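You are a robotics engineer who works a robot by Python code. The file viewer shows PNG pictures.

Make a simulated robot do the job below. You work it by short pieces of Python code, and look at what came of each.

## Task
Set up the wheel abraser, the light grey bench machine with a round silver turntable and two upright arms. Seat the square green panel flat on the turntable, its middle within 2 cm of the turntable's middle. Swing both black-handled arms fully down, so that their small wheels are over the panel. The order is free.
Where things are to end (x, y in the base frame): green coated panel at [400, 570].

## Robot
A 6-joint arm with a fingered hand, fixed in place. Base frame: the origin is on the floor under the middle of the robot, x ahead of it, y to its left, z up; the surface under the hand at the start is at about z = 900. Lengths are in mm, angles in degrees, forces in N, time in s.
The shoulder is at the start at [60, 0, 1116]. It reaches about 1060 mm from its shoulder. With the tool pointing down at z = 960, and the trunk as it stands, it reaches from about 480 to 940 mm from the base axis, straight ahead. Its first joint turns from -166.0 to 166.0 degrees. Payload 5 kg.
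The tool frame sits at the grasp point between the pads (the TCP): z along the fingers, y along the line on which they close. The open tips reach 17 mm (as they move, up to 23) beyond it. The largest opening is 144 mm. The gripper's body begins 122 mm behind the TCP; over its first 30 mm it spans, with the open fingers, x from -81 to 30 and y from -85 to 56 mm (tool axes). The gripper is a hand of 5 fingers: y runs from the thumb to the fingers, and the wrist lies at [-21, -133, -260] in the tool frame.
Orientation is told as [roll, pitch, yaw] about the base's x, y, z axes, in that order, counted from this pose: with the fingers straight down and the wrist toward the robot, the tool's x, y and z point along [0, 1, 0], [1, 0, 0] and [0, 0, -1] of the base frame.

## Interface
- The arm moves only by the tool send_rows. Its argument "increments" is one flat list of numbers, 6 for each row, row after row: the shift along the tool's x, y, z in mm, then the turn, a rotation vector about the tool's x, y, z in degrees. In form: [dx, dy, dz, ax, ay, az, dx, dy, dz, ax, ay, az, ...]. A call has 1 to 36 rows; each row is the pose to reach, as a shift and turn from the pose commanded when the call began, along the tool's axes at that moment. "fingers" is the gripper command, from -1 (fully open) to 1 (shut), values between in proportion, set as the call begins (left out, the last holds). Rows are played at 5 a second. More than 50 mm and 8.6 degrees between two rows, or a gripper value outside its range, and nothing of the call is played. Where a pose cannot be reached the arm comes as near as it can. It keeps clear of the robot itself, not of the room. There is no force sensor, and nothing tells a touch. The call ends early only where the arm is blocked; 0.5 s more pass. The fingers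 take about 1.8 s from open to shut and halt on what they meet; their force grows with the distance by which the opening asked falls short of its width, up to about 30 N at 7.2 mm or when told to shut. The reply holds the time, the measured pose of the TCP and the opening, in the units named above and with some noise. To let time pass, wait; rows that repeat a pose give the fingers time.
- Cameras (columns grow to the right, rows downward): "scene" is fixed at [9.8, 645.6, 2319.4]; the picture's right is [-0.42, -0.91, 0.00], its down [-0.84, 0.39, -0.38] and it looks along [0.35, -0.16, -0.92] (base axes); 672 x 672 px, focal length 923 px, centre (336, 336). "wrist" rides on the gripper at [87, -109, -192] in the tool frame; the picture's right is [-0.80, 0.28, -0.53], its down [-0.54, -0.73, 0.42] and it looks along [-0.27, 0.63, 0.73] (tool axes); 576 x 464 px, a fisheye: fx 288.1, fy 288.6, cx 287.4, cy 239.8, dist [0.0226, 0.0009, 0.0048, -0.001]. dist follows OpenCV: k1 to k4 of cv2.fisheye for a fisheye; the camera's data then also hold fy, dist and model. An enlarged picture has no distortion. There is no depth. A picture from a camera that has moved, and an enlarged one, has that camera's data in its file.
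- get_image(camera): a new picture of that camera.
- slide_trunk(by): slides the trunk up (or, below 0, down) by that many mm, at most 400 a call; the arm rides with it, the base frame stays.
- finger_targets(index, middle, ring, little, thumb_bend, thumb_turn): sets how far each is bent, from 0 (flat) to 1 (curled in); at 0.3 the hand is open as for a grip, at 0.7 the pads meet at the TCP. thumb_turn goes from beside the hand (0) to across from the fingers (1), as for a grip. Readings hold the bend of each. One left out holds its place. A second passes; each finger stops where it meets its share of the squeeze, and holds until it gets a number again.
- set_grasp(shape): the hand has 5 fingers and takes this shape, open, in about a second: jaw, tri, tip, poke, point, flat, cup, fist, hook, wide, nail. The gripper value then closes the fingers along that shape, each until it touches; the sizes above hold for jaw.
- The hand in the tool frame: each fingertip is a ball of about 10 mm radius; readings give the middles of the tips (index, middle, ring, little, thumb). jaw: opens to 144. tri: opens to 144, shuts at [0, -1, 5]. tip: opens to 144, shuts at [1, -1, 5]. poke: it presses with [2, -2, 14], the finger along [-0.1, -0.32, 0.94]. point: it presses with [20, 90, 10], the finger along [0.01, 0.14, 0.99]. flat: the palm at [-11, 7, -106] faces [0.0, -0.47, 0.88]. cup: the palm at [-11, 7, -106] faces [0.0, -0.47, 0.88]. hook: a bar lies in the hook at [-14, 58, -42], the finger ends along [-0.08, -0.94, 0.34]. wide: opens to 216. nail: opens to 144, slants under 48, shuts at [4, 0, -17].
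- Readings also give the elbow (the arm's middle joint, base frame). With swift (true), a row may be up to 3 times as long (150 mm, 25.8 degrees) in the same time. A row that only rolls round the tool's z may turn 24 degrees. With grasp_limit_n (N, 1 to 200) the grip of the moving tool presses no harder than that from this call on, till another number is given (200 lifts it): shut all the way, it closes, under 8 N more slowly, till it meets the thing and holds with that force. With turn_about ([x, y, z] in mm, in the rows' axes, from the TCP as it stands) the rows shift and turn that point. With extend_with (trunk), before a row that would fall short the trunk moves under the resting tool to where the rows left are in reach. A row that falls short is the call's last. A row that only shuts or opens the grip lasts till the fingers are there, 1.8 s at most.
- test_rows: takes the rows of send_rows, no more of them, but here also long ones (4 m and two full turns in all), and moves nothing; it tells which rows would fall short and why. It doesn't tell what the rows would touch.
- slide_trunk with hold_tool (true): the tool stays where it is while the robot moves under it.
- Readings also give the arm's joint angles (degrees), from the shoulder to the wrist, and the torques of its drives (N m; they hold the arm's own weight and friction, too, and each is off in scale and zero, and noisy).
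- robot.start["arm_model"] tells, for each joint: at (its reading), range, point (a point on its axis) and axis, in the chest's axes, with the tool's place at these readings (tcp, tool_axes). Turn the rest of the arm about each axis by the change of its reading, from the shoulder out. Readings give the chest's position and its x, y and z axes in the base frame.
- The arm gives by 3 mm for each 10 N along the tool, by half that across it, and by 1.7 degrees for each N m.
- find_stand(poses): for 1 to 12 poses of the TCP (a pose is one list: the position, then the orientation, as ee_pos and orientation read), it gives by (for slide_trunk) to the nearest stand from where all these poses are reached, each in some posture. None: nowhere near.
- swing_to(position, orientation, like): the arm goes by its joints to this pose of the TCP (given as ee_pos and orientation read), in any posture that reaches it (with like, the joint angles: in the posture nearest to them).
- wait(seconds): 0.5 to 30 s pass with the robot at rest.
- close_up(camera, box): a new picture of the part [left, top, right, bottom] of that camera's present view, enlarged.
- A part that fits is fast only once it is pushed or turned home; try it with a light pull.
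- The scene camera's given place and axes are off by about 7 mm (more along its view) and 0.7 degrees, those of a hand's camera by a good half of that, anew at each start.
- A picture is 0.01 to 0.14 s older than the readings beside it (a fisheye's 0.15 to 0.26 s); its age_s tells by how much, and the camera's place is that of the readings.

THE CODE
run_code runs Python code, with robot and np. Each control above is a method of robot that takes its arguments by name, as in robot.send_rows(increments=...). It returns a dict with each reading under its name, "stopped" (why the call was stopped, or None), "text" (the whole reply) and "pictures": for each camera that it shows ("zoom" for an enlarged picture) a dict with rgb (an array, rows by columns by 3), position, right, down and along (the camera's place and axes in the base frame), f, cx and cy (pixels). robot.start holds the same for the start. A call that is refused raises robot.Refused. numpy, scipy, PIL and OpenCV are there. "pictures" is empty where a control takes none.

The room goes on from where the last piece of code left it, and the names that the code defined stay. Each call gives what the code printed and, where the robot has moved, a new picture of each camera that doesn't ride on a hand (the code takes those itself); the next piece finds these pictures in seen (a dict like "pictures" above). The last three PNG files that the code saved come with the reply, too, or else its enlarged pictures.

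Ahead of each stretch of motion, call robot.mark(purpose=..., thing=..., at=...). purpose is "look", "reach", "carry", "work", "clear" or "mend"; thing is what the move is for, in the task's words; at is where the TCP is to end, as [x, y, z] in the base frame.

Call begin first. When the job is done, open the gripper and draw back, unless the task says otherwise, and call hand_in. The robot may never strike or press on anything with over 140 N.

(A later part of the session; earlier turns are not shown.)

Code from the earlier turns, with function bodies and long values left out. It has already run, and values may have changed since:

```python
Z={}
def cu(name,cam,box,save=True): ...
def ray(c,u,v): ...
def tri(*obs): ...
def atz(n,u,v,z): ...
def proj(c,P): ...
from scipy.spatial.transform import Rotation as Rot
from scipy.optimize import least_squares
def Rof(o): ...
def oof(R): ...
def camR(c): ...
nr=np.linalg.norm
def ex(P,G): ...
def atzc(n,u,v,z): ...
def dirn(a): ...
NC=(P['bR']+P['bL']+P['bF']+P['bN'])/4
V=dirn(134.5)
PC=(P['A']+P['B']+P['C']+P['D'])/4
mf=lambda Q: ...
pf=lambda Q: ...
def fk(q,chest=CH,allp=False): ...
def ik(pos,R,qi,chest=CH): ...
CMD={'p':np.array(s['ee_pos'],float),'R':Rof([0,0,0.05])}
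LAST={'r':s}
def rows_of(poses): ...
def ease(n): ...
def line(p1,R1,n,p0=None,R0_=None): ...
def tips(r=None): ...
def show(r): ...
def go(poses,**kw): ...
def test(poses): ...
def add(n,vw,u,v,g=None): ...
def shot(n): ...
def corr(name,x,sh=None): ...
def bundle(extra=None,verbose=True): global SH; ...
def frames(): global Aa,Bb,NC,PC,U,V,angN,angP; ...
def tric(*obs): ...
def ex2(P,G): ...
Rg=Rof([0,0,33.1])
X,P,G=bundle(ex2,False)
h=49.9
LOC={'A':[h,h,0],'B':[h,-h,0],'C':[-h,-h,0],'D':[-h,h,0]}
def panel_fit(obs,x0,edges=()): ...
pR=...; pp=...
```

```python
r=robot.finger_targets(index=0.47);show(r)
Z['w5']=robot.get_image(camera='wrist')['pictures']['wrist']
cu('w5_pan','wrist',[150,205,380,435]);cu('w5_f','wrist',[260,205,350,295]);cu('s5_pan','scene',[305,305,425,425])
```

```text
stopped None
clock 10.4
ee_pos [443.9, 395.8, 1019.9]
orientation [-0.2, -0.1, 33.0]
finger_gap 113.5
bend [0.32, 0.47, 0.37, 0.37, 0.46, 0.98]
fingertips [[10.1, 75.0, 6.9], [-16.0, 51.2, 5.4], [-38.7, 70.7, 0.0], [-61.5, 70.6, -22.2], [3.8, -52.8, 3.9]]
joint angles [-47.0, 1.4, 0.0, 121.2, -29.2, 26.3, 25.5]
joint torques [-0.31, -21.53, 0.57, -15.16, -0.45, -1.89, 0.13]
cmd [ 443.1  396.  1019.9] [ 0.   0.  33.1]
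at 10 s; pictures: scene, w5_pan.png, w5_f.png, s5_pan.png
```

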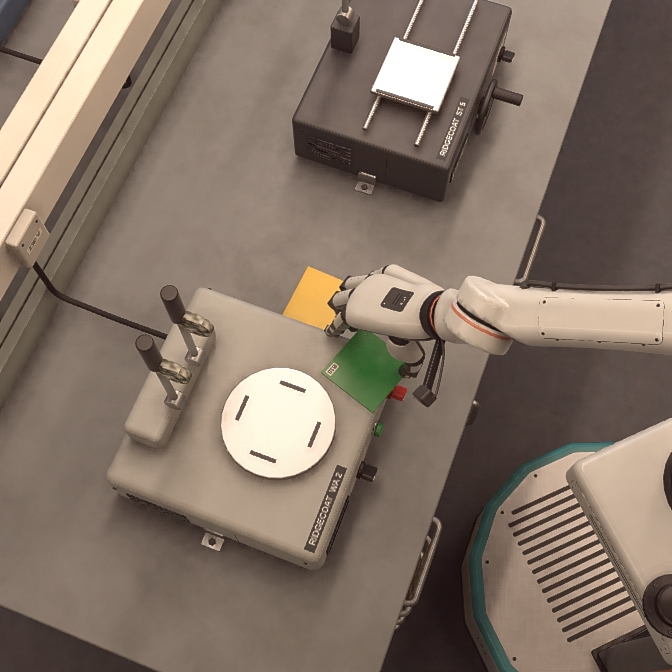

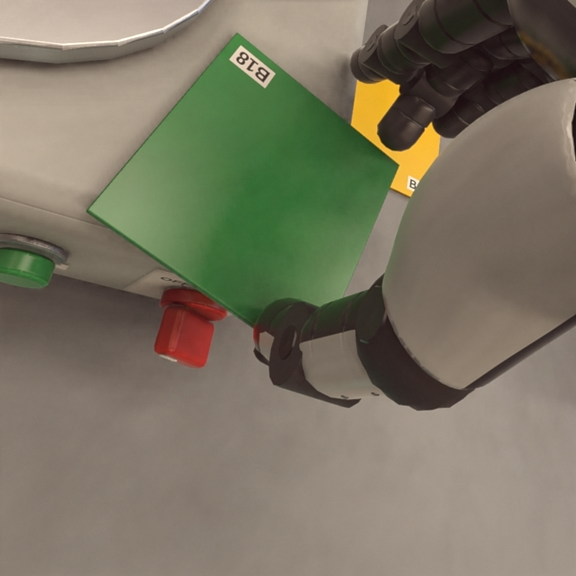

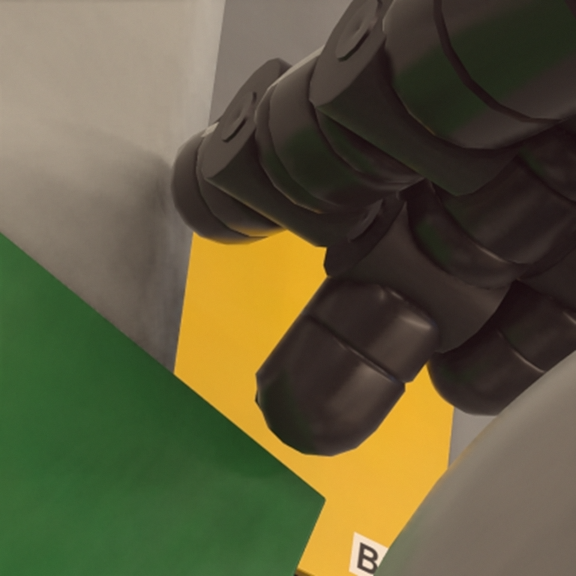

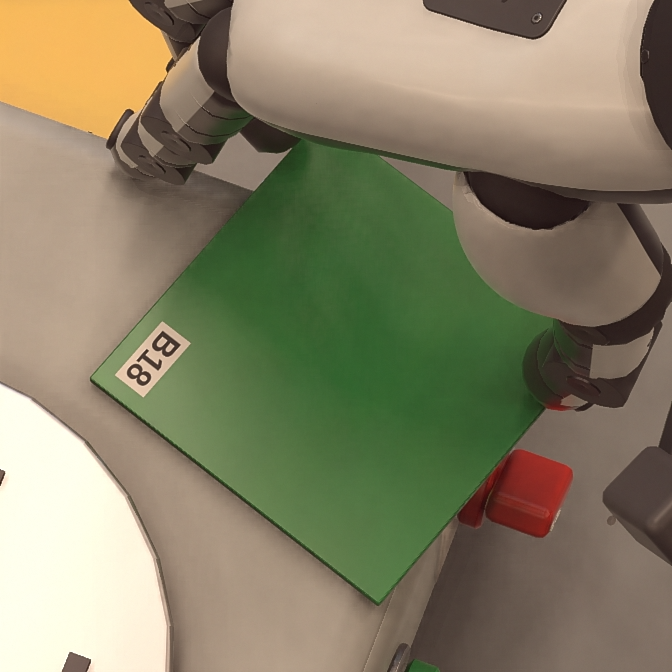

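```python
rr=robot.get_image(camera='wrist');print({k:v for k,v in rr.items() if k not in('pictures','text')});print(rr['text'])
Z['w6']=rr['pictures']['wrist']
cu('w6_pan','wrist',[150,205,380,435]);cu('w6_f','wrist',[260,205,350,295]);cu('s6_pan','scene',[305,305,425,425])
pp,pR=panel_fit([('A','w5_pan',237,33),('B','w5_f',325.5,498),('D','w5_pan',87,211),('A','s5_pan',90.5,378),('D','s5_pan',378,601)],[*PC,0,0,27],[('CD','w5_pan',252,326),('BC','w5_pan',348,291),('BC','s5_pan',377,154),('BC','s5_pan',452,214),('AB','s5_pan',290,150)])
print('tips in panel frame',(tips()-pp)@pR)
print('corners',[mf(pR@LOC[k]+pp) for k in 'ABCD'],mf(pp))
```

```text
{'stopped': None, 'taken': ''}
taken
panel [ 429.4  416.9 1003.3   -0.7   -0.    26.1] res [-1.6 -0.1 -1.8 -0.9 -1.8 -1.3  0.2 -1.7  1.   1.  -0.6 -3.8  2.4  5.   0.5]
tips in panel frame [[ 77.   -6.5   9.6]
 [ 56.5 -35.3  10.8]
 [ 78.6 -55.5  16.1]
 [ 81.2 -78.4  38.1]
 [-49.1 -28.1  12.2]]
corners [array([ -29. ,  -97.8, 1002.7]), array([ -60.8, -192.4, 1004. ]), array([-155.4, -160.7, 1003.9]), array([-123.6,  -66.1, 1002.7])] [ -92.2 -129.3 1003.3]
at 10 s; pictures: w6_pan.png, w6_f.png, s6_pan.png
```

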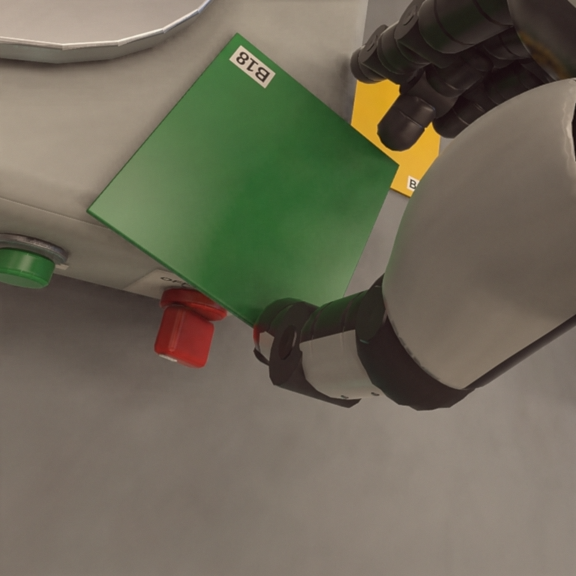

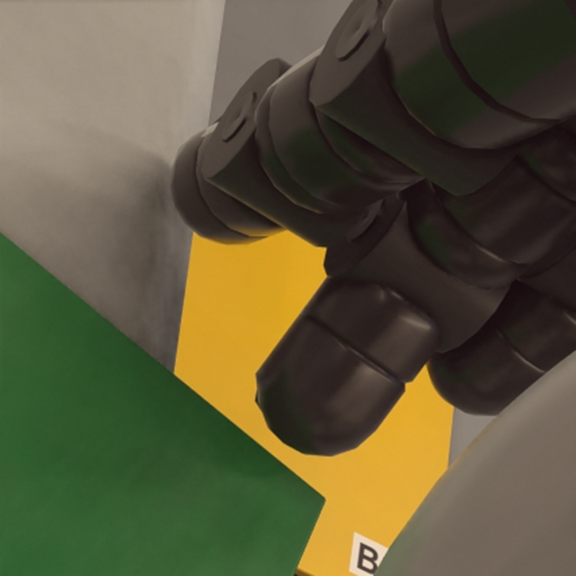

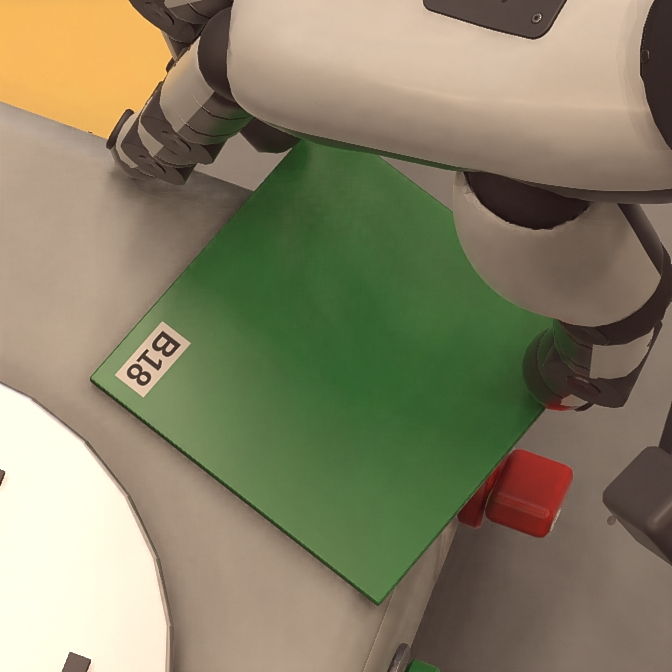

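```python
cu('w6_D','wrist',[170,270,230,330]);cu('s6_D','scene',[345,365,405,425]);cu('w6_t','wrist',[225,305,315,395])
for n in('w6_D','s6_D','w6_t','w6_f'):
    c=corr(n,X);print(n,'tips',proj(c,tips()).round(1).tolist())
    if 'D' in n: print([proj(c,pR@(np.array(LOC['D'])+[0,0,-t])+pp).round(1).tolist() for t in(0,3,6)])
c=corr('w6_f',X);print('middle vertical line',proj(c,[tips()[1]+[0,0,k] for k in(0,10,20,30)]))
c=corr('w6_t',X);print('thumb vertical line',proj(c,[tips()[4]+[0,0,k] for k in(0,10,20,30)]))
```

```text
w6_D tips [[1026.0, -240.0], [1142.6, 1.3], [1332.9, -38.0], [1578.1, -7.4], [720.9, 750.2]]
[[[-10.0, 305.0]], [[-16.2, 313.4]], [[-22.3, 321.6]]]
s6_D tips [[-155.2, -364.9], [95.2, -431.5], [64.0, -646.8], [155.8, -841.7], [673.8, 68.1]]
[[[310.0, 532.0]], [[309.5, 538.5]], [[309.1, 544.9]]]
w6_t tips [[424.8, -390.2], [509.0, -216.2], [646.2, -244.5], [823.0, -222.4], [204.8, 323.9]]
w6_f tips [[210.4, 181.6], [308.3, 384.1], [468.0, 351.1], [673.6, 376.8], [-45.7, 1012.5]]
middle vertical line [[308.3 384.1]
 [348.5 360.1]
 [391.1 334.7]
 [436.1 307.8]]
thumb vertical line [[204.8 323.9]
 [240.7 315.9]
 [279.4 307.3]
 [321.3 298.1]]
at 10 s; pictures: w6_D.png, s6_D.png, w6_t.png
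```

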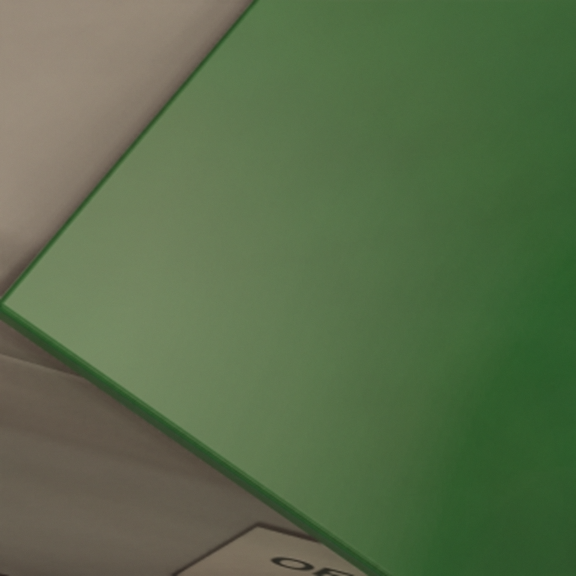

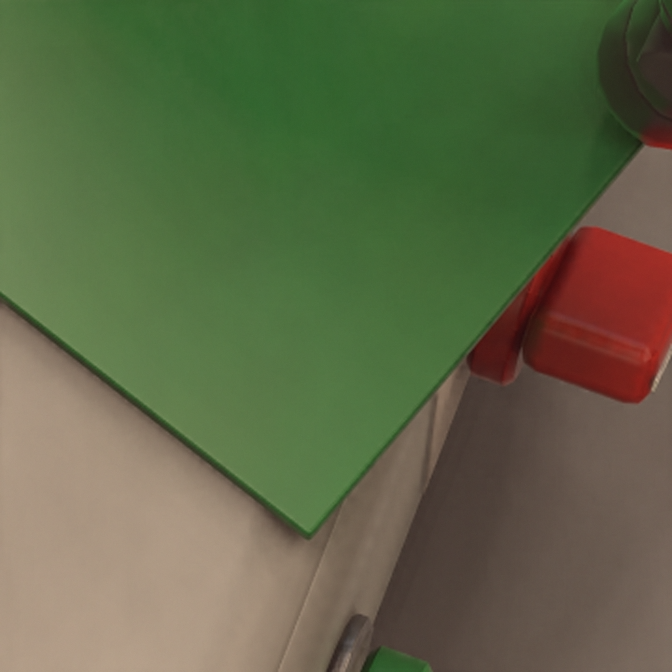

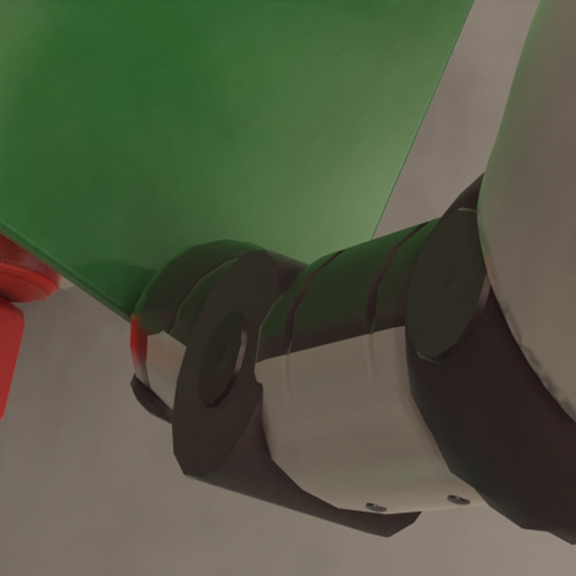

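```python
def fit_flat(obs,x0,edges=(),z=None):
    def res(x):
        R=Rot.from_euler('z',x[3],degrees=True).as_matrix();r=[]
        for k,vw,u,v in obs:r+=list(proj(corr(vw,X),R@LOC[k]+x[:3])[0]-[u,v])
        for k,vw,u,v in edges:
            a,b=proj(corr(vw,X),[R@LOC[k[0]]+x[:3],R@LOC[k[1]]+x[:3]]);t=(b-a)/nr(b-a);r.append(t[0]*(v-a[1])-t[1]*(u-a[0]))
        return r
    o=least_squares(res,np.array(x0,float));print('panel',np.round(o.x,1),'res',np.round(o.fun,1));return o.x[:3],o.x[3]
pp,py=fit_flat([('A','w5_pan',237,33),('B','w5_f',325.5,498),('D','w5_pan',87,211),('A','s5_pan',90.5,378),('D','s5_pan',378,601)],[*PC,27],[('CD','w5_pan',252,326),('BC','w5_pan',348,291)])
a_,b_=dirn(py),dirn(py+90)
Rg=Rof([0,-1.45,py]);Tg=pp-22.5*b_+0.2*a_;Tg[2]=1003.7
robot.mark(purpose='mend',thing='green coated panel',at=[float(v) for v in Tg])
up=Tg.copy();up[2]=1027
r=go(line(up,Rg,3),grasp_limit_n=10)
r=robot.finger_targets(index=0.16,middle=0.38,thumb_bend=0.38);show(r)
pR=Rot.from_euler('z',py,degrees=True).as_matrix()
print((tips()-pp)@pR);print([mf(t) for t in tips()])
```

```text
panel [ 429.3  416.7 1004.2   26.2] res [-0.6 -1.1 -0.9 -0.3 -0.9 -1.2  1.2 -3.   2.7 -0.7 -0.6 -3.1]
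stopped None
clock 11.5
ee_pos [439.8, 396.2, 1025.1]
orientation [0.1, -1.5, 26.1]
finger_gap 119.1
bend [0.3, 0.47, 0.37, 0.37, 0.46, 0.98]
fingertips [[10.3, 81.2, 5.3], [-16.0, 51.2, 5.4], [-38.7, 70.7, 0.0], [-61.5, 70.6, -22.2], [3.8, -52.8, 3.9]]
joint angles [-49.8, 0.4, 0.0, 121.7, -42.3, 29.9, 43.3]
joint torques [-0.31, -20.52, 0.53, -15.56, -0.68, -1.51, 0.11]
cmd [ 439.4  396.6 1027. ] [-0.  -1.4 26.2]
stopped None
clock 12.8
ee_pos [439.7, 396.2, 1025.0]
orientation [0.0, -1.5, 26.2]
finger_gap 145.4
bend [0.26, 0.38, 0.37, 0.37, 0.38, 0.98]
fingertips [[10.2, 91.1, 1.2], [-16.0, 67.2, 5.6], [-38.7, 70.7, 0.0], [-61.5, 70.6, -22.2], [1.2, -69.1, 4.1]]
joint angles [-49.8, 0.5, 0.0, 121.7, -42.2, 30.0, 43.1]
joint torques [0.05, -21.13, 0.37, -15.26, -0.81, -1.52, 0.14]
cmd [ 439.4  396.6 1027. ] [-0.  -1.4 26.2]
[[ 91.4 -12.8  22. ]
 [ 67.6 -39.   17. ]
 [ 71.  -61.7  22.6]
 [ 70.3 -84.5  44.8]
 [-68.6 -21.7  14.9]]
[array([  -9.8, -170.4, 1026.2]), array([ -40.7, -187.8, 1021.2]), array([ -44.7, -210.3, 1026.9]), array([ -52.6, -231.8, 1049. ]), array([-164.5, -128.2, 1019.1])]
at 13 s; pictures: scene
```

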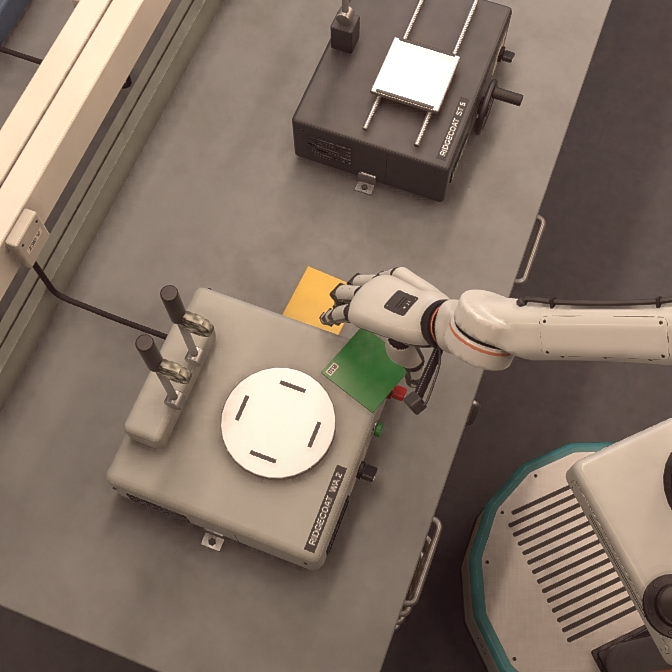

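```python
test([(CMD['p'],CMD['R'])]);print(tips())
Z['w7']=robot.get_image(camera='wrist')['pictures']['wrist']
cu('w7_pan','wrist',[150,185,400,435]);cu('s7_pan','scene',[295,285,435,425])
print(LAST['r']['text'])
```

```text
every row is in reach
fingertips at the last pose, as now bent (base frame): [[517.0, 445.0, 1027.0], [508.0, 412.0, 1023.0], [521.0, 392.0, 1028.0], [530.0, 372.0, 1050.0], [378.0, 366.0, 1020.0]]
[[ 516.9  445.6 1026.2]
 [ 507.2  411.6 1021.2]
 [ 520.2  392.7 1026.9]
 [ 529.7  371.9 1049. ]
 [ 377.3  366.8 1019.1]]
clock: 12.8
ee_pos: [439.7, 396.2, 1025.0]
orientation: [0.0, -1.5, 26.2]
finger_gap: 145.4
shape: fingers
bend: [0.26, 0.38, 0.37, 0.37, 0.38, 0.98]
fingertips: [[10.2, 91.1, 1.2], [-16.0, 67.2, 5.6], [-38.7, 70.7, 0.0], [-61.5, 70.6, -22.2], [1.2, -69.1, 4.1]]
joint angles: [-49.8, 0.5, 0.0, 121.7, -42.2, 30.0, 43.1]
joint torques: [0.05, -21.13, 0.37, -15.26, -0.81, -1.52, 0.14]
elbow: [86.9, 33.9, 1467.0]
trunk travel left (down, up): [-525.0, 65.0]
chest position: [-0.4, 0.5, 1116.1]
chest axes: [[1.0, 0.0, -0.0004], [0.0, 1.0, -0.0013], [0.0004, 0.0013, 1.0]]
at 13 s; pictures: scene, w7_pan.png, s7_pan.png
```

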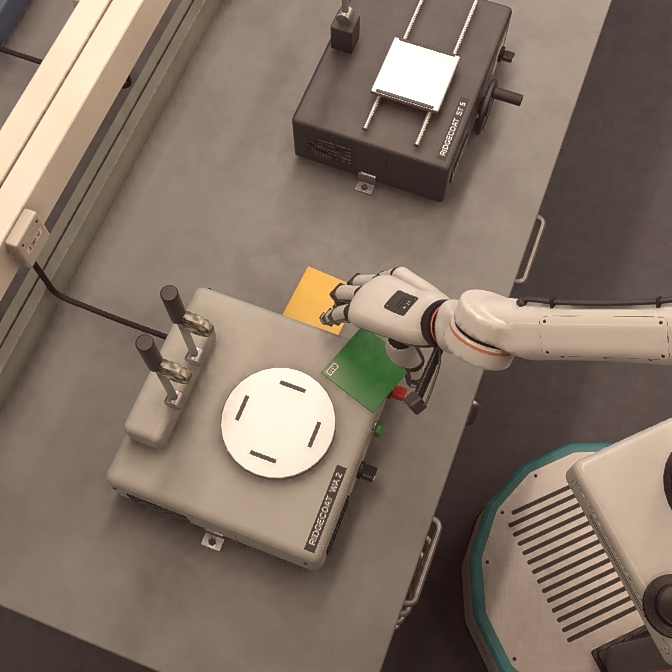

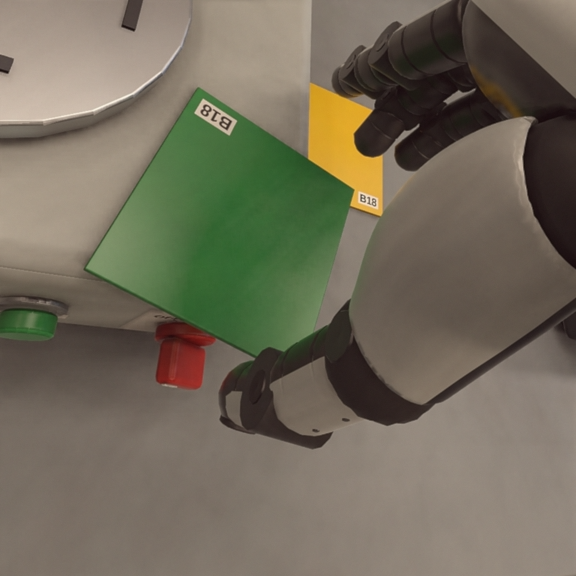

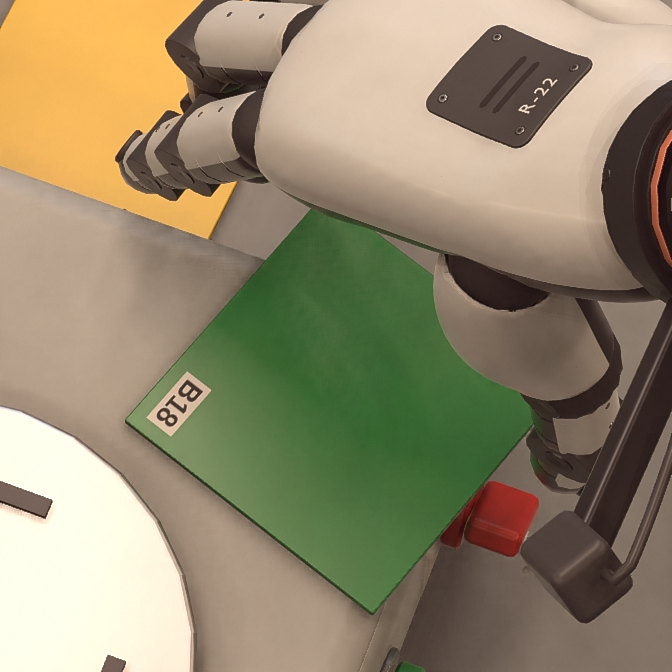

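```python
r=robot.finger_targets(index=0.15);show(r);print([mf(t) for t in tips()])
```

```text
stopped None
clock 14.1
ee_pos [439.7, 396.2, 1025.0]
orientation [0.0, -1.5, 26.2]
finger_gap 161.7
bend [0.17, 0.38, 0.37, 0.37, 0.39, 0.98]
fingertips [[11.9, 107.5, -7.9], [-16.0, 67.2, 5.6], [-38.7, 70.7, 0.0], [-61.5, 70.6, -22.2], [1.2, -69.1, 4.1]]
joint angles [-49.8, 0.5, 0.0, 121.7, -42.2, 30.0, 43.1]
joint torques [0.31, -20.87, 0.3, -15.26, -0.8, -1.58, 0.19]
cmd [ 439.4  396.6 1027. ] [-0.  -1.4 26.2]
[array([   6. , -173.9, 1035.7]), array([ -40.7, -187.8, 1021.2]), array([ -44.7, -210.3, 1026.9]), array([ -52.6, -231.8, 1049. ]), array([-164.5, -128.2, 1019.1])]
at 14 s; pictures: scene
```

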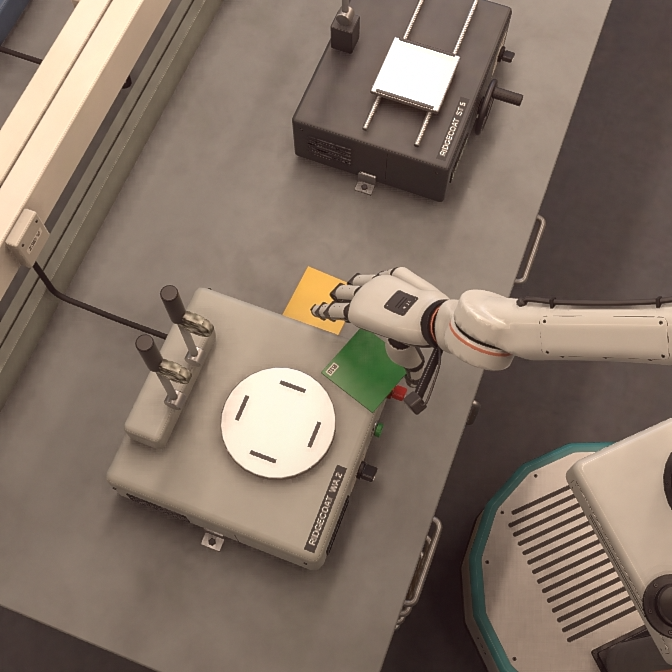

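```python
r=go(line(Tg,Rg,4));print((tips()-pp)@pR);print([mf(t) for t in tips()])
```

```text
stopped None
clock 15.4
ee_pos [440.0, 395.4, 1003.3]
orientation [0.1, -1.4, 26.1]
finger_gap 157.1
bend [0.19, 0.38, 0.37, 0.37, 0.39, 0.98]
fingertips [[12.6, 102.3, -5.1], [-16.0, 67.2, 5.6], [-38.7, 70.7, 0.0], [-61.5, 70.6, -22.2], [1.2, -69.1, 4.1]]
joint angles [-49.9, 2.3, 0.0, 123.3, -45.9, 26.9, 49.0]
joint torques [-0.17, -21.82, 0.46, -14.89, -0.85, -1.48, 0.13]
cmd [ 439.4  396.6 1003.7] [-0.  -1.4 26.2]
[[102.4 -11.5   6.7]
 [ 67.5 -40.   -4.9]
 [ 70.8 -62.7   0.7]
 [ 70.1 -85.5  22.9]
 [-68.7 -22.5  -6.7]]
[array([   1. , -172.6, 1010.9]), array([ -41.1, -188.6,  999.3]), array([ -45.1, -211.2, 1005. ]), array([ -53. , -232.7, 1027.1]), array([-164.8, -128.9,  997.5])]
at 15 s; pictures: scene
```

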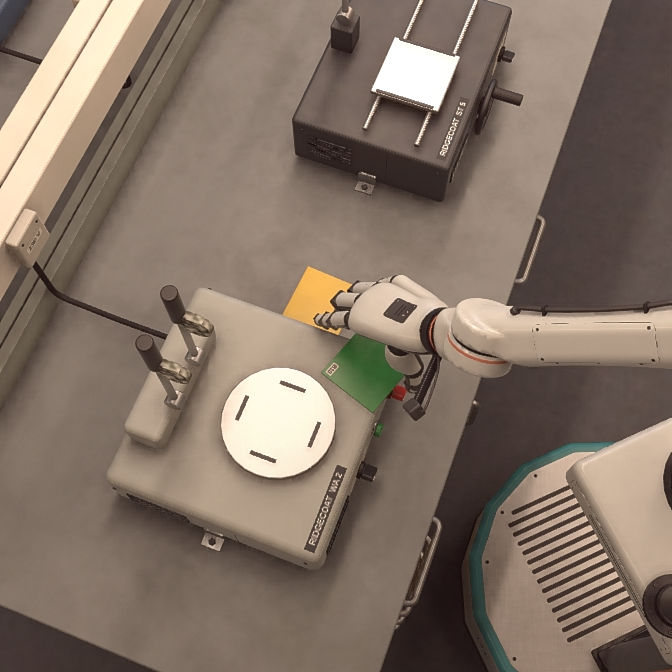

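```python
r=robot.finger_targets(middle=0.445,thumb_bend=0.445);show(r);print((tips()-pp)@pR)
Z['w8']=robot.get_image(camera='wrist')['pictures']['wrist']
cu('w8_pan','wrist',[150,185,400,435]);cu('w8_f','wrist',[260,205,350,295]);cu('s8_pan','scene',[295,285,435,425])
```

```text
stopped None
clock 16.7
ee_pos [440.0, 395.4, 1003.1]
orientation [0.0, -1.5, 26.2]
finger_gap 151.0
bend [0.17, 0.44, 0.37, 0.37, 0.45, 0.97]
fingertips [[12.4, 106.0, -6.8], [-15.7, 57.9, 5.5], [-38.7, 70.7, 0.0], [-61.5, 70.6, -22.2], [4.2, -58.8, 3.8]]
joint angles [-49.9, 2.3, 0.0, 123.4, -46.0, 26.8, 49.1]
joint torques [-0.24, -21.87, 0.34, -15.31, -0.84, -1.57, 0.23]
cmd [ 439.4  396.6 1003.7] [-0.  -1.4 26.2]
[[106.  -11.5   8.5]
 [ 58.3 -39.6  -5.1]
 [ 70.9 -62.6   0.7]
 [ 70.2 -85.4  22.9]
 [-58.4 -19.6  -6.4]]
at 17 s; pictures: scene, w8_pan.png, w8_f.png, s8_pan.png
```

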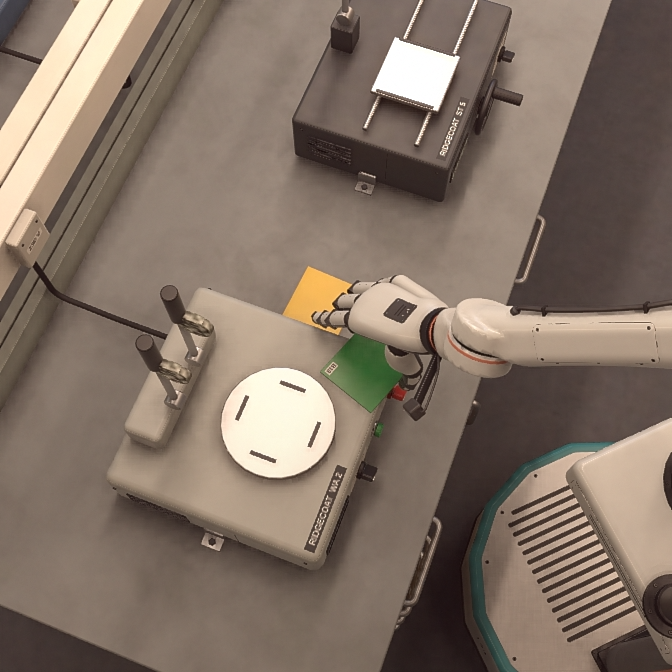

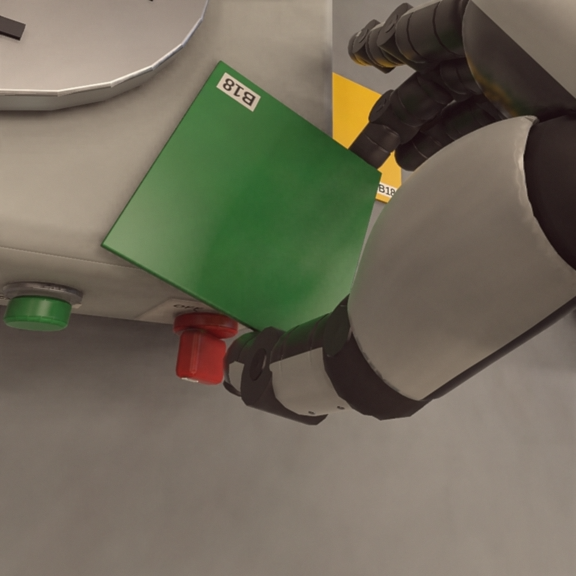

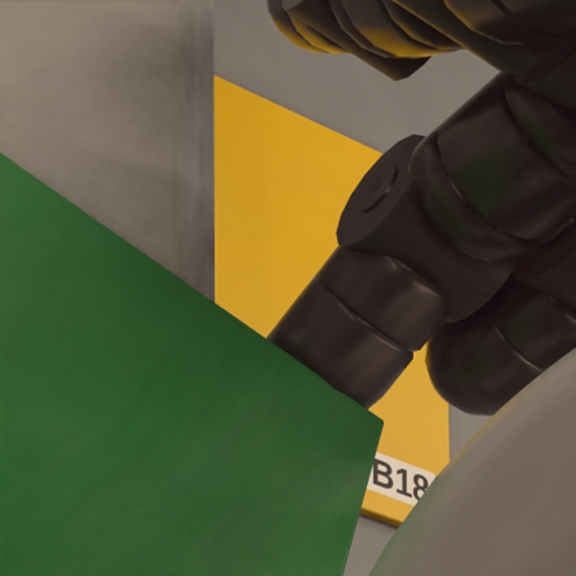

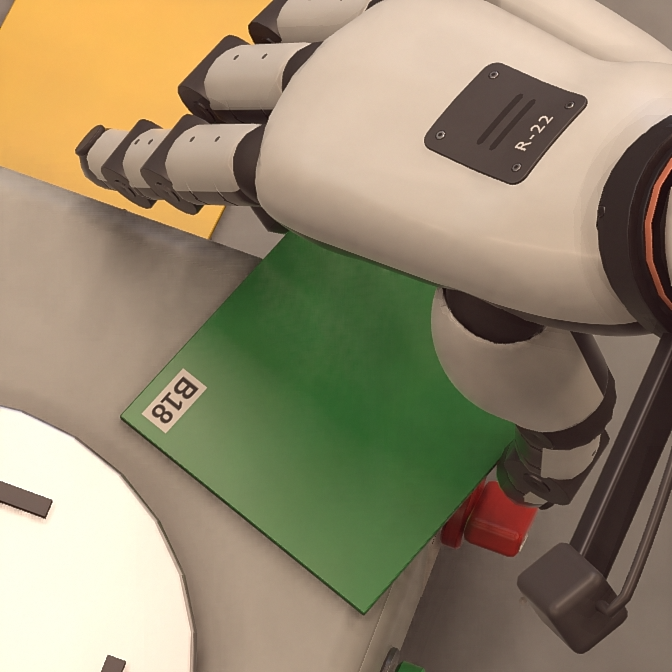

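```python
pp,pR=panel_fit([('A','w8_pan',220,60.5),('B','w8_f',383.5,421),('D','w8_pan',102,244),('A','s8_pan',120.5,416),('D','s8_pan',364,611)],[*pp,0,0,26],[('CD','w8_pan',256,328),('BC','w8_f',342,576),('AB','w8_f',0,153)])
print((tips()-pp)@pR);print('corners',[mf(pR@LOC[k]+pp) for k in 'ABCD'],mf(pp))
```

```text
panel [ 430.3  417.9 1003.5   -0.4    0.6   25.2] res [-0.5 -0.4  0.2 -0.8 -1.4 -1.3  0.9 -2.   1.  -0.9  0.6 -0.3 -0.8]
[[104.7 -10.3  10.3]
 [ 57.6 -39.1  -4. ]
 [ 70.6 -61.9   1.8]
 [ 70.1 -84.9  23.8]
 [-59.5 -21.3  -6.6]]
corners [array([ -27.2,  -98.8, 1002.6]), array([ -60.5, -192.9, 1003.3]), array([-154.6, -159.5, 1004.4]), array([-121.2,  -65.5, 1003.7])] [ -90.9 -129.2 1003.5]
at 17 s; pictures: none, as the robot has not moved
```

```python
Rg=Rof([0,-1.45,22.2]);T=CMD['p']-18*V
robot.mark(purpose='mend',thing='green coated panel',at=[float(v) for v in T])
r=go(line(T,Rg,5),grasp_limit_n=20);print([mf(t) for t in tips()])
r=robot.finger_targets(index=0.45);show(r);print([mf(t) for t in tips()])
Z['w9']=robot.get_image(camera='wrist')['pictures']['wrist']
cu('w9_pan','wrist',[150,185,400,435]);cu('w9_f','wrist',[260,205,350,295]);cu('s9_pan','scene',[295,275,435,415])
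```

```text
stopped None
clock 18.0
ee_pos [452.9, 382.7, 1004.9]
orientation [0.2, -1.2, 22.2]
finger_gap 152.4
bend [0.17, 0.44, 0.37, 0.37, 0.43, 0.98]
fingertips [[12.0, 107.4, -8.5], [-14.9, 57.6, 5.3], [-38.7, 70.7, 0.0], [-61.5, 70.6, -22.2], [3.1, -59.2, 5.1]]
joint angles [-48.5, 2.5, 0.0, 122.9, -47.9, 28.6, 51.9]
joint torques [0.15, -22.13, 0.49, -15.54, -0.93, -1.37, 0.16]
cmd [ 452.   383.8 1003.7] [ 0.  -1.4 22.2]
[array([   4.1, -200. , 1015.7]), array([ -51.9, -205.9, 1000.8]), array([ -49. , -232.9, 1006.2]), array([ -58.3, -253.8, 1028.4]), array([-153. , -144.7,  998.6])]
stopped None
clock 19.2
ee_pos [452.8, 382.8, 1005.0]
orientation [0.1, -1.2, 22.2]
finger_gap 120.7
bend [0.33, 0.44, 0.37, 0.37, 0.39, 0.98]
fingertips [[10.5, 75.9, 6.4], [-12.8, 58.2, 4.3], [-38.7, 70.7, 0.0], [-61.5, 70.6, -22.2], [3.2, -59.2, 7.0]]
joint angles [-48.6, 2.5, 0.0, 122.8, -47.9, 28.8, 51.9]
joint torques [-0.08, -21.67, 0.05, -15.59, -0.82, -1.38, 0.17]
cmd [ 452.   383.8 1003.7] [ 0.  -1.4 22.2]
[array([ -25.3, -189.3, 1000.2]), array([ -50.6, -204.1, 1001.9]), array([ -49. , -232.8, 1006.4]), array([ -58.3, -253.7, 1028.6]), array([-152.9, -144.4,  996.8])]
at 19 s; pictures: scene, w9_pan.png, w9_f.png, s9_pan.png
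```

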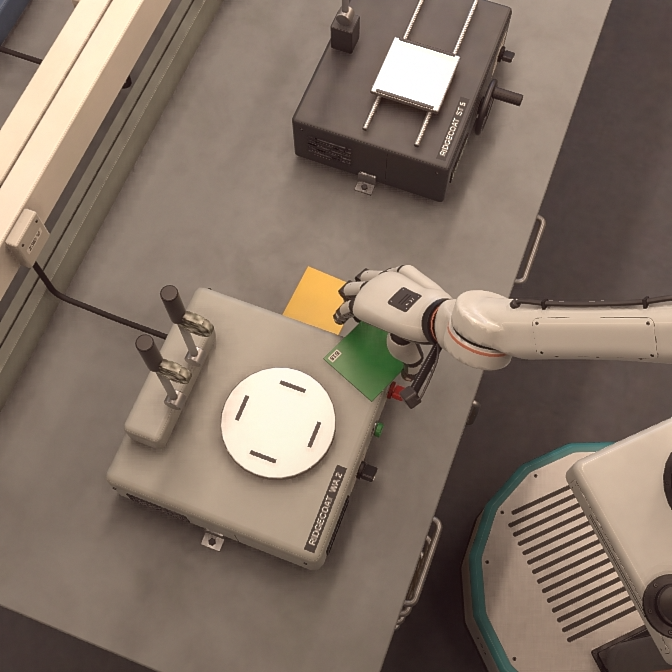

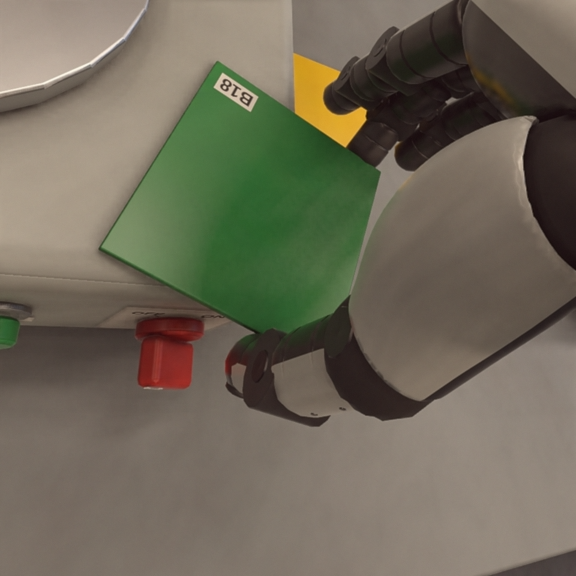

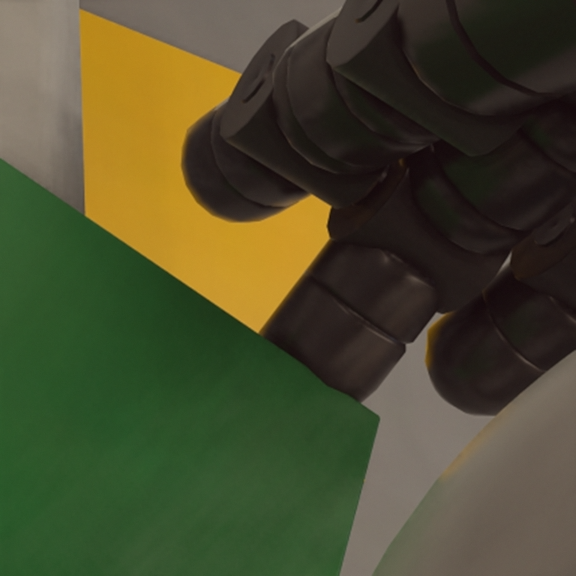

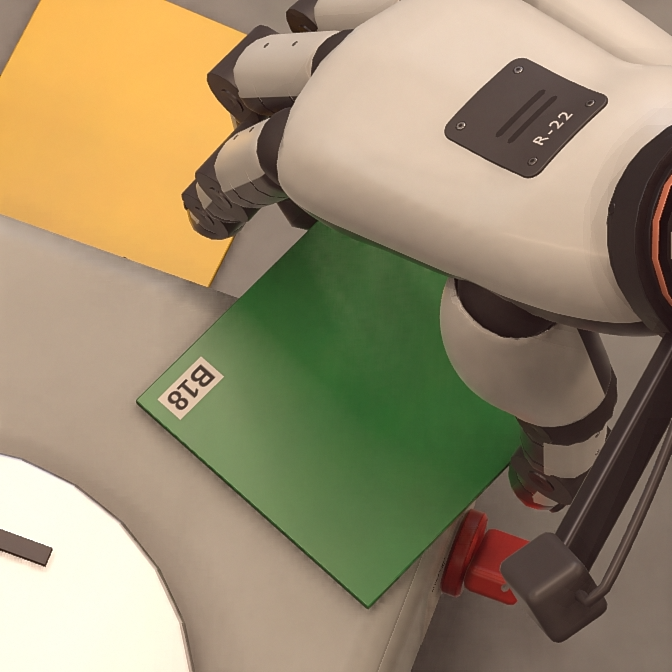

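```python
r=robot.finger_targets(index=0.45);show(r);print([mf(t) for t in tips()])
Z['w10']=robot.get_image(camera='wrist')['pictures']['wrist']
cu('w10_pan','wrist',[150,185,400,435]);cu('w10_f','wrist',[260,205,350,295]);cu('s10_pan','scene',[295,275,435,415])
```

```text
stopped None
clock 20.3
ee_pos [452.9, 382.8, 1004.7]
orientation [0.1, -1.2, 22.2]
finger_gap 115.5
bend [0.37, 0.45, 0.37, 0.37, 0.42, 0.98]
fingertips [[8.9, 68.5, 6.1], [-15.4, 55.0, 6.2], [-38.7, 70.7, 0.0], [-61.5, 70.6, -22.2], [2.3, -60.9, 5.7]]
joint angles [-48.6, 2.5, 0.0, 122.9, -48.1, 28.7, 52.1]
joint torques [-0.03, -22.71, 0.29, -15.24, -0.95, -1.52, 0.22]
cmd [ 452.   383.8 1003.7] [ 0.  -1.4 22.2]
[array([ -32.7, -188. , 1000.1]), array([ -54.4, -205.3,  999.6]), array([ -49. , -232.8, 1006.1]), array([ -58.2, -253.7, 1028.3]), array([-154.8, -144.7,  997.7])]
at 20 s; pictures: scene, w10_pan.png, w10_f.png, s10_pan.png
```

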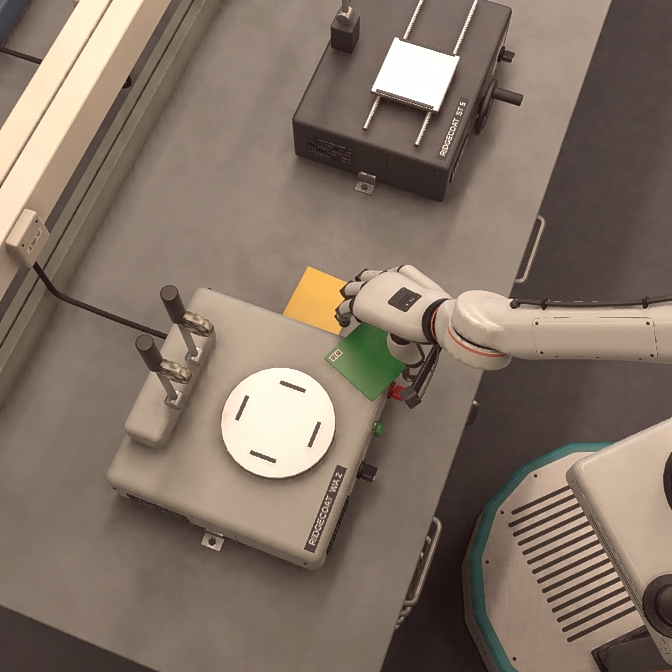

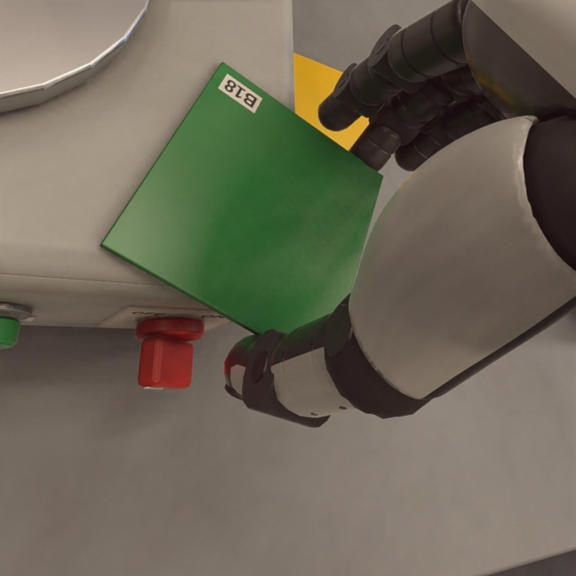

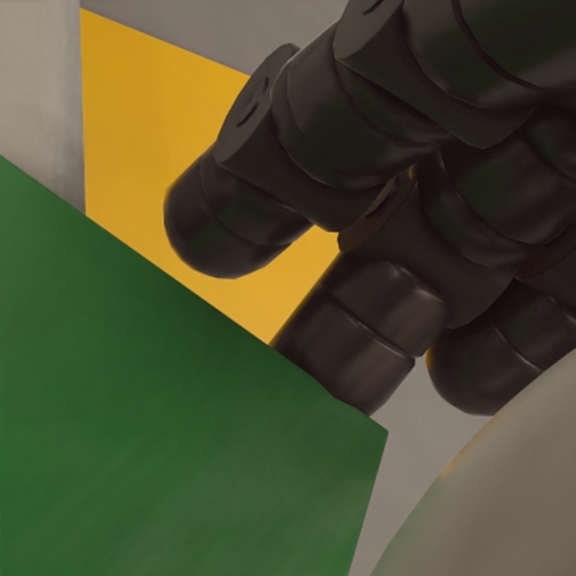

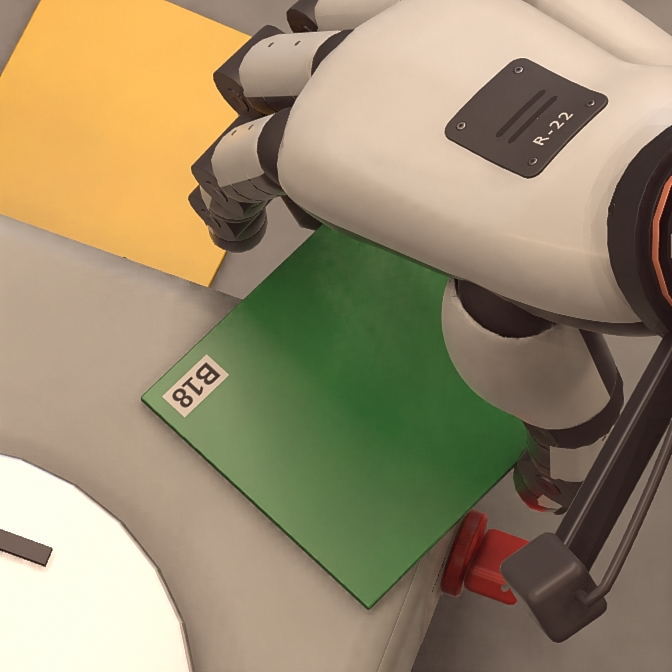

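```python
pp,pR=panel_fit([('A','w10_pan',222.5,62.5),('B','w10_f',388.5,431.5),('D','w10_pan',101,244),('A','s10_pan',141.5,397.5),('D','s10_pan',370,607)],[*pp,0,0,22],[('CD','w10_pan',256,330),('BC','w10_f',349,576),('AB','w10_f',0,156)])
print((tips()-pp)@pR);print('corners',[mf(pR@LOC[k]+pp) for k in 'ABCD'],mf(pp))
r=go([(CMD['p'],CMD['R'])],fingers=-0.30,grasp_limit_n=20);print((tips()-pp)@pR)
Z['w11']=robot.get_image(camera='wrist')['pictures']['wrist']
cu('w11_pan','wrist',[150,185,400,435]);cu('w11_f','wrist',[260,205,350,295]);cu('s11_pan','scene',[295,275,435,415])
```

```text
panel [ 443.   404.4 1004.7   -0.4    1.5   20.7] res [-2.5 -1.6 -0.2 -1.3 -2.6 -0.5  2.2 -3.3 -0.2 -3.2  2.   0.2 -1.2]
[[ 70.1 -13.   -2.9]
 [ 57.2 -37.6  -3.8]
 [ 73.2 -60.6   2.9]
 [ 72.6 -83.6  24.9]
 [-59.  -22.9  -8.6]]
corners [array([ -25.5, -122.4, 1003.1]), array([ -66. , -213.6, 1003.7]), array([-157.2, -173.1, 1006.3]), array([-116.7,  -81.9, 1005.6])] [ -91.3 -147.7 1004.7]
stopped None
clock 21.0
ee_pos [452.8, 382.9, 1005.2]
orientation [0.1, -1.2, 22.2]
finger_gap 103.2
bend [0.41, 0.44, 0.43, 0.45, 0.41, 0.99]
fingertips [[8.9, 62.5, 5.3], [-15.4, 56.3, 6.3], [-39.1, 58.4, -0.8], [-59.0, 56.9, -17.2], [0.8, -62.0, 5.3]]
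joint angles [-48.6, 2.5, 0.0, 122.9, -48.0, 28.8, 51.9]
joint torques [0.25, -21.61, 0.35, -15.04, -0.79, -1.37, 0.16]
cmd [ 452.   383.8 1003.7] [ 0.  -1.4 22.2]
[[ 64.  -13.1  -1.9]
 [ 58.4 -37.5  -3.4]
 [ 60.8 -61.2   3.6]
 [ 59.1 -81.3  19.8]
 [-60.2 -24.3  -7.8]]
at 21 s; pictures: scene, w11_pan.png, w11_f.png, s11_pan.png
```

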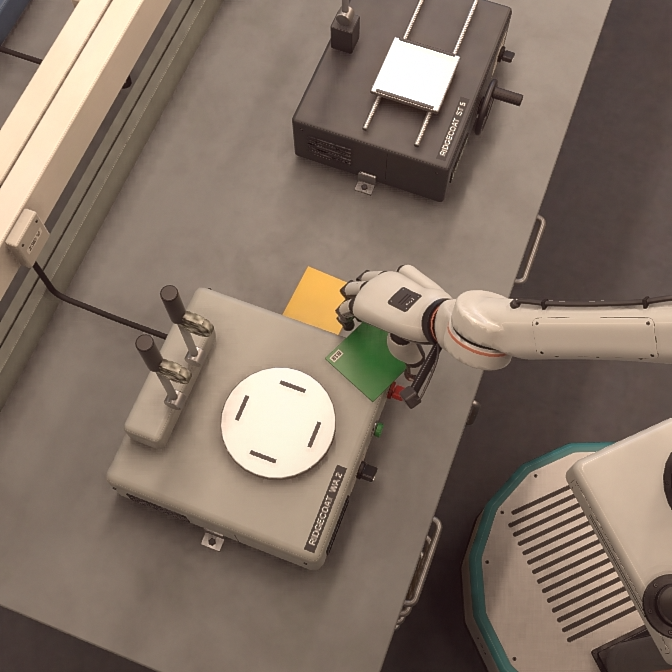

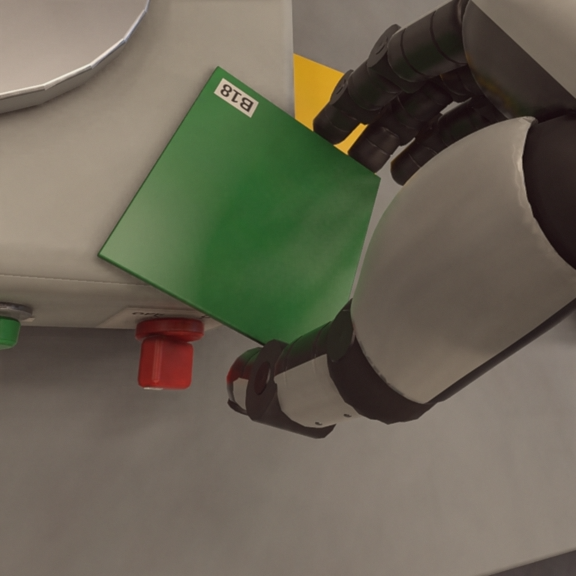

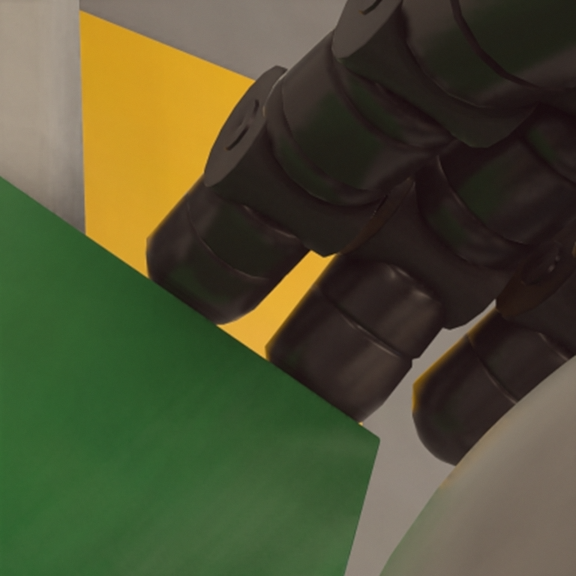

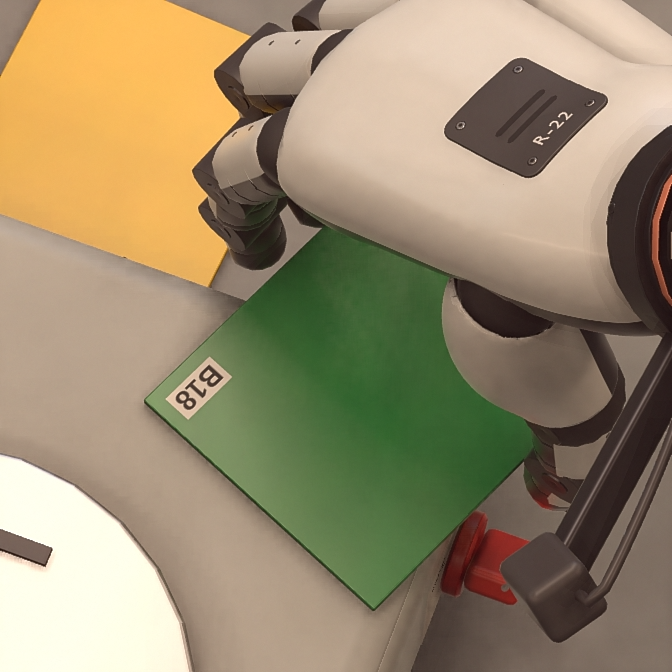

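```python
test([(CMD['p'],CMD['R'])]);print(tips());print(LAST['r']['text'][:400])
pp,pR=panel_fit([('A','w11_pan',218,66.5),('B','w11_f',380,439),('D','w11_pan',98,256),('A','s11_pan',144.5,401),('D','s11_pan',374,608)],[*pp,0,0,22],[('CD','w11_pan',264,343),('BC','w11_f',344,576),('AB','w11_f',0,177)])
print((tips()-pp)@pR);print('corners',[mf(pR@LOC[k]+pp) for k in 'ABCD'],mf(pp))
cu('w11b_pan','wrist',[150,185,400,435]);cu('w11b_t','wrist',[225,305,315,395]);cu('s11b','scene',[325,290,425,390])
```

```text
every row is in reach
fingertips at the last pose, as now bent (base frame): [[507.0, 415.0, 998.0], [511.0, 389.0, 998.0], [522.0, 369.0, 1004.0], [527.0, 350.0, 1021.0], [395.0, 361.0, 996.0]]
[[ 507.4  414.8 1001.2]
 [ 510.9  390.  1000.1]
 [ 521.6  368.8 1007.2]
 [ 527.4  349.6 1023.5]
 [ 395.2  360.3  998.6]]
clock: 21.0
ee_pos: [452.8, 382.9, 1005.2]
orientation: [0.1, -1.2, 22.2]
finger_gap: 103.2
shape: jaw
bend: [0.41, 0.44, 0.43, 0.45, 0.41, 0.99]
fingertips: [[8.9, 62.5, 5.3], [-15.4, 56.3, 6.3], [-39.1, 58.4, -0.8], [-59.0, 56.9, -17.2], [0.8, -62.0, 5.3]]
joint angles: [-48.6, 2.5, 0.0, 122.9, -48.0, 28.8, 51.9]
joint torques: [0.25, -21.61, 0.35, -15.04, -0.79, -1.37, 0.16]
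elbow: [96.4, 44.3,
panel [ 442.8  403.3 1001.2   -0.6   -0.2   21.4] res [-0.5 -0.1  0.8 -1.2 -0.9 -2.8  2.8 -2.5  1.7  0.1  0.5 -1.3 -1.1]
[[ 64.3 -12.9  -0.3]
 [ 58.5 -37.2  -1.7]
 [ 60.8 -61.    5.1]
 [ 59.2 -81.1  21.2]
 [-60.  -22.6  -2.7]]
corners [array([ -26.7, -122.2, 1000.7]), array([ -66.1, -213.9, 1001.9]), array([-157.8, -174.6, 1001.6]), array([-118.5,  -82.9, 1000.5])] [ -92.3 -148.4 1001.2]
at 21 s; pictures: scene, w11b_pan.png, w11b_t.png, s11b.png
```

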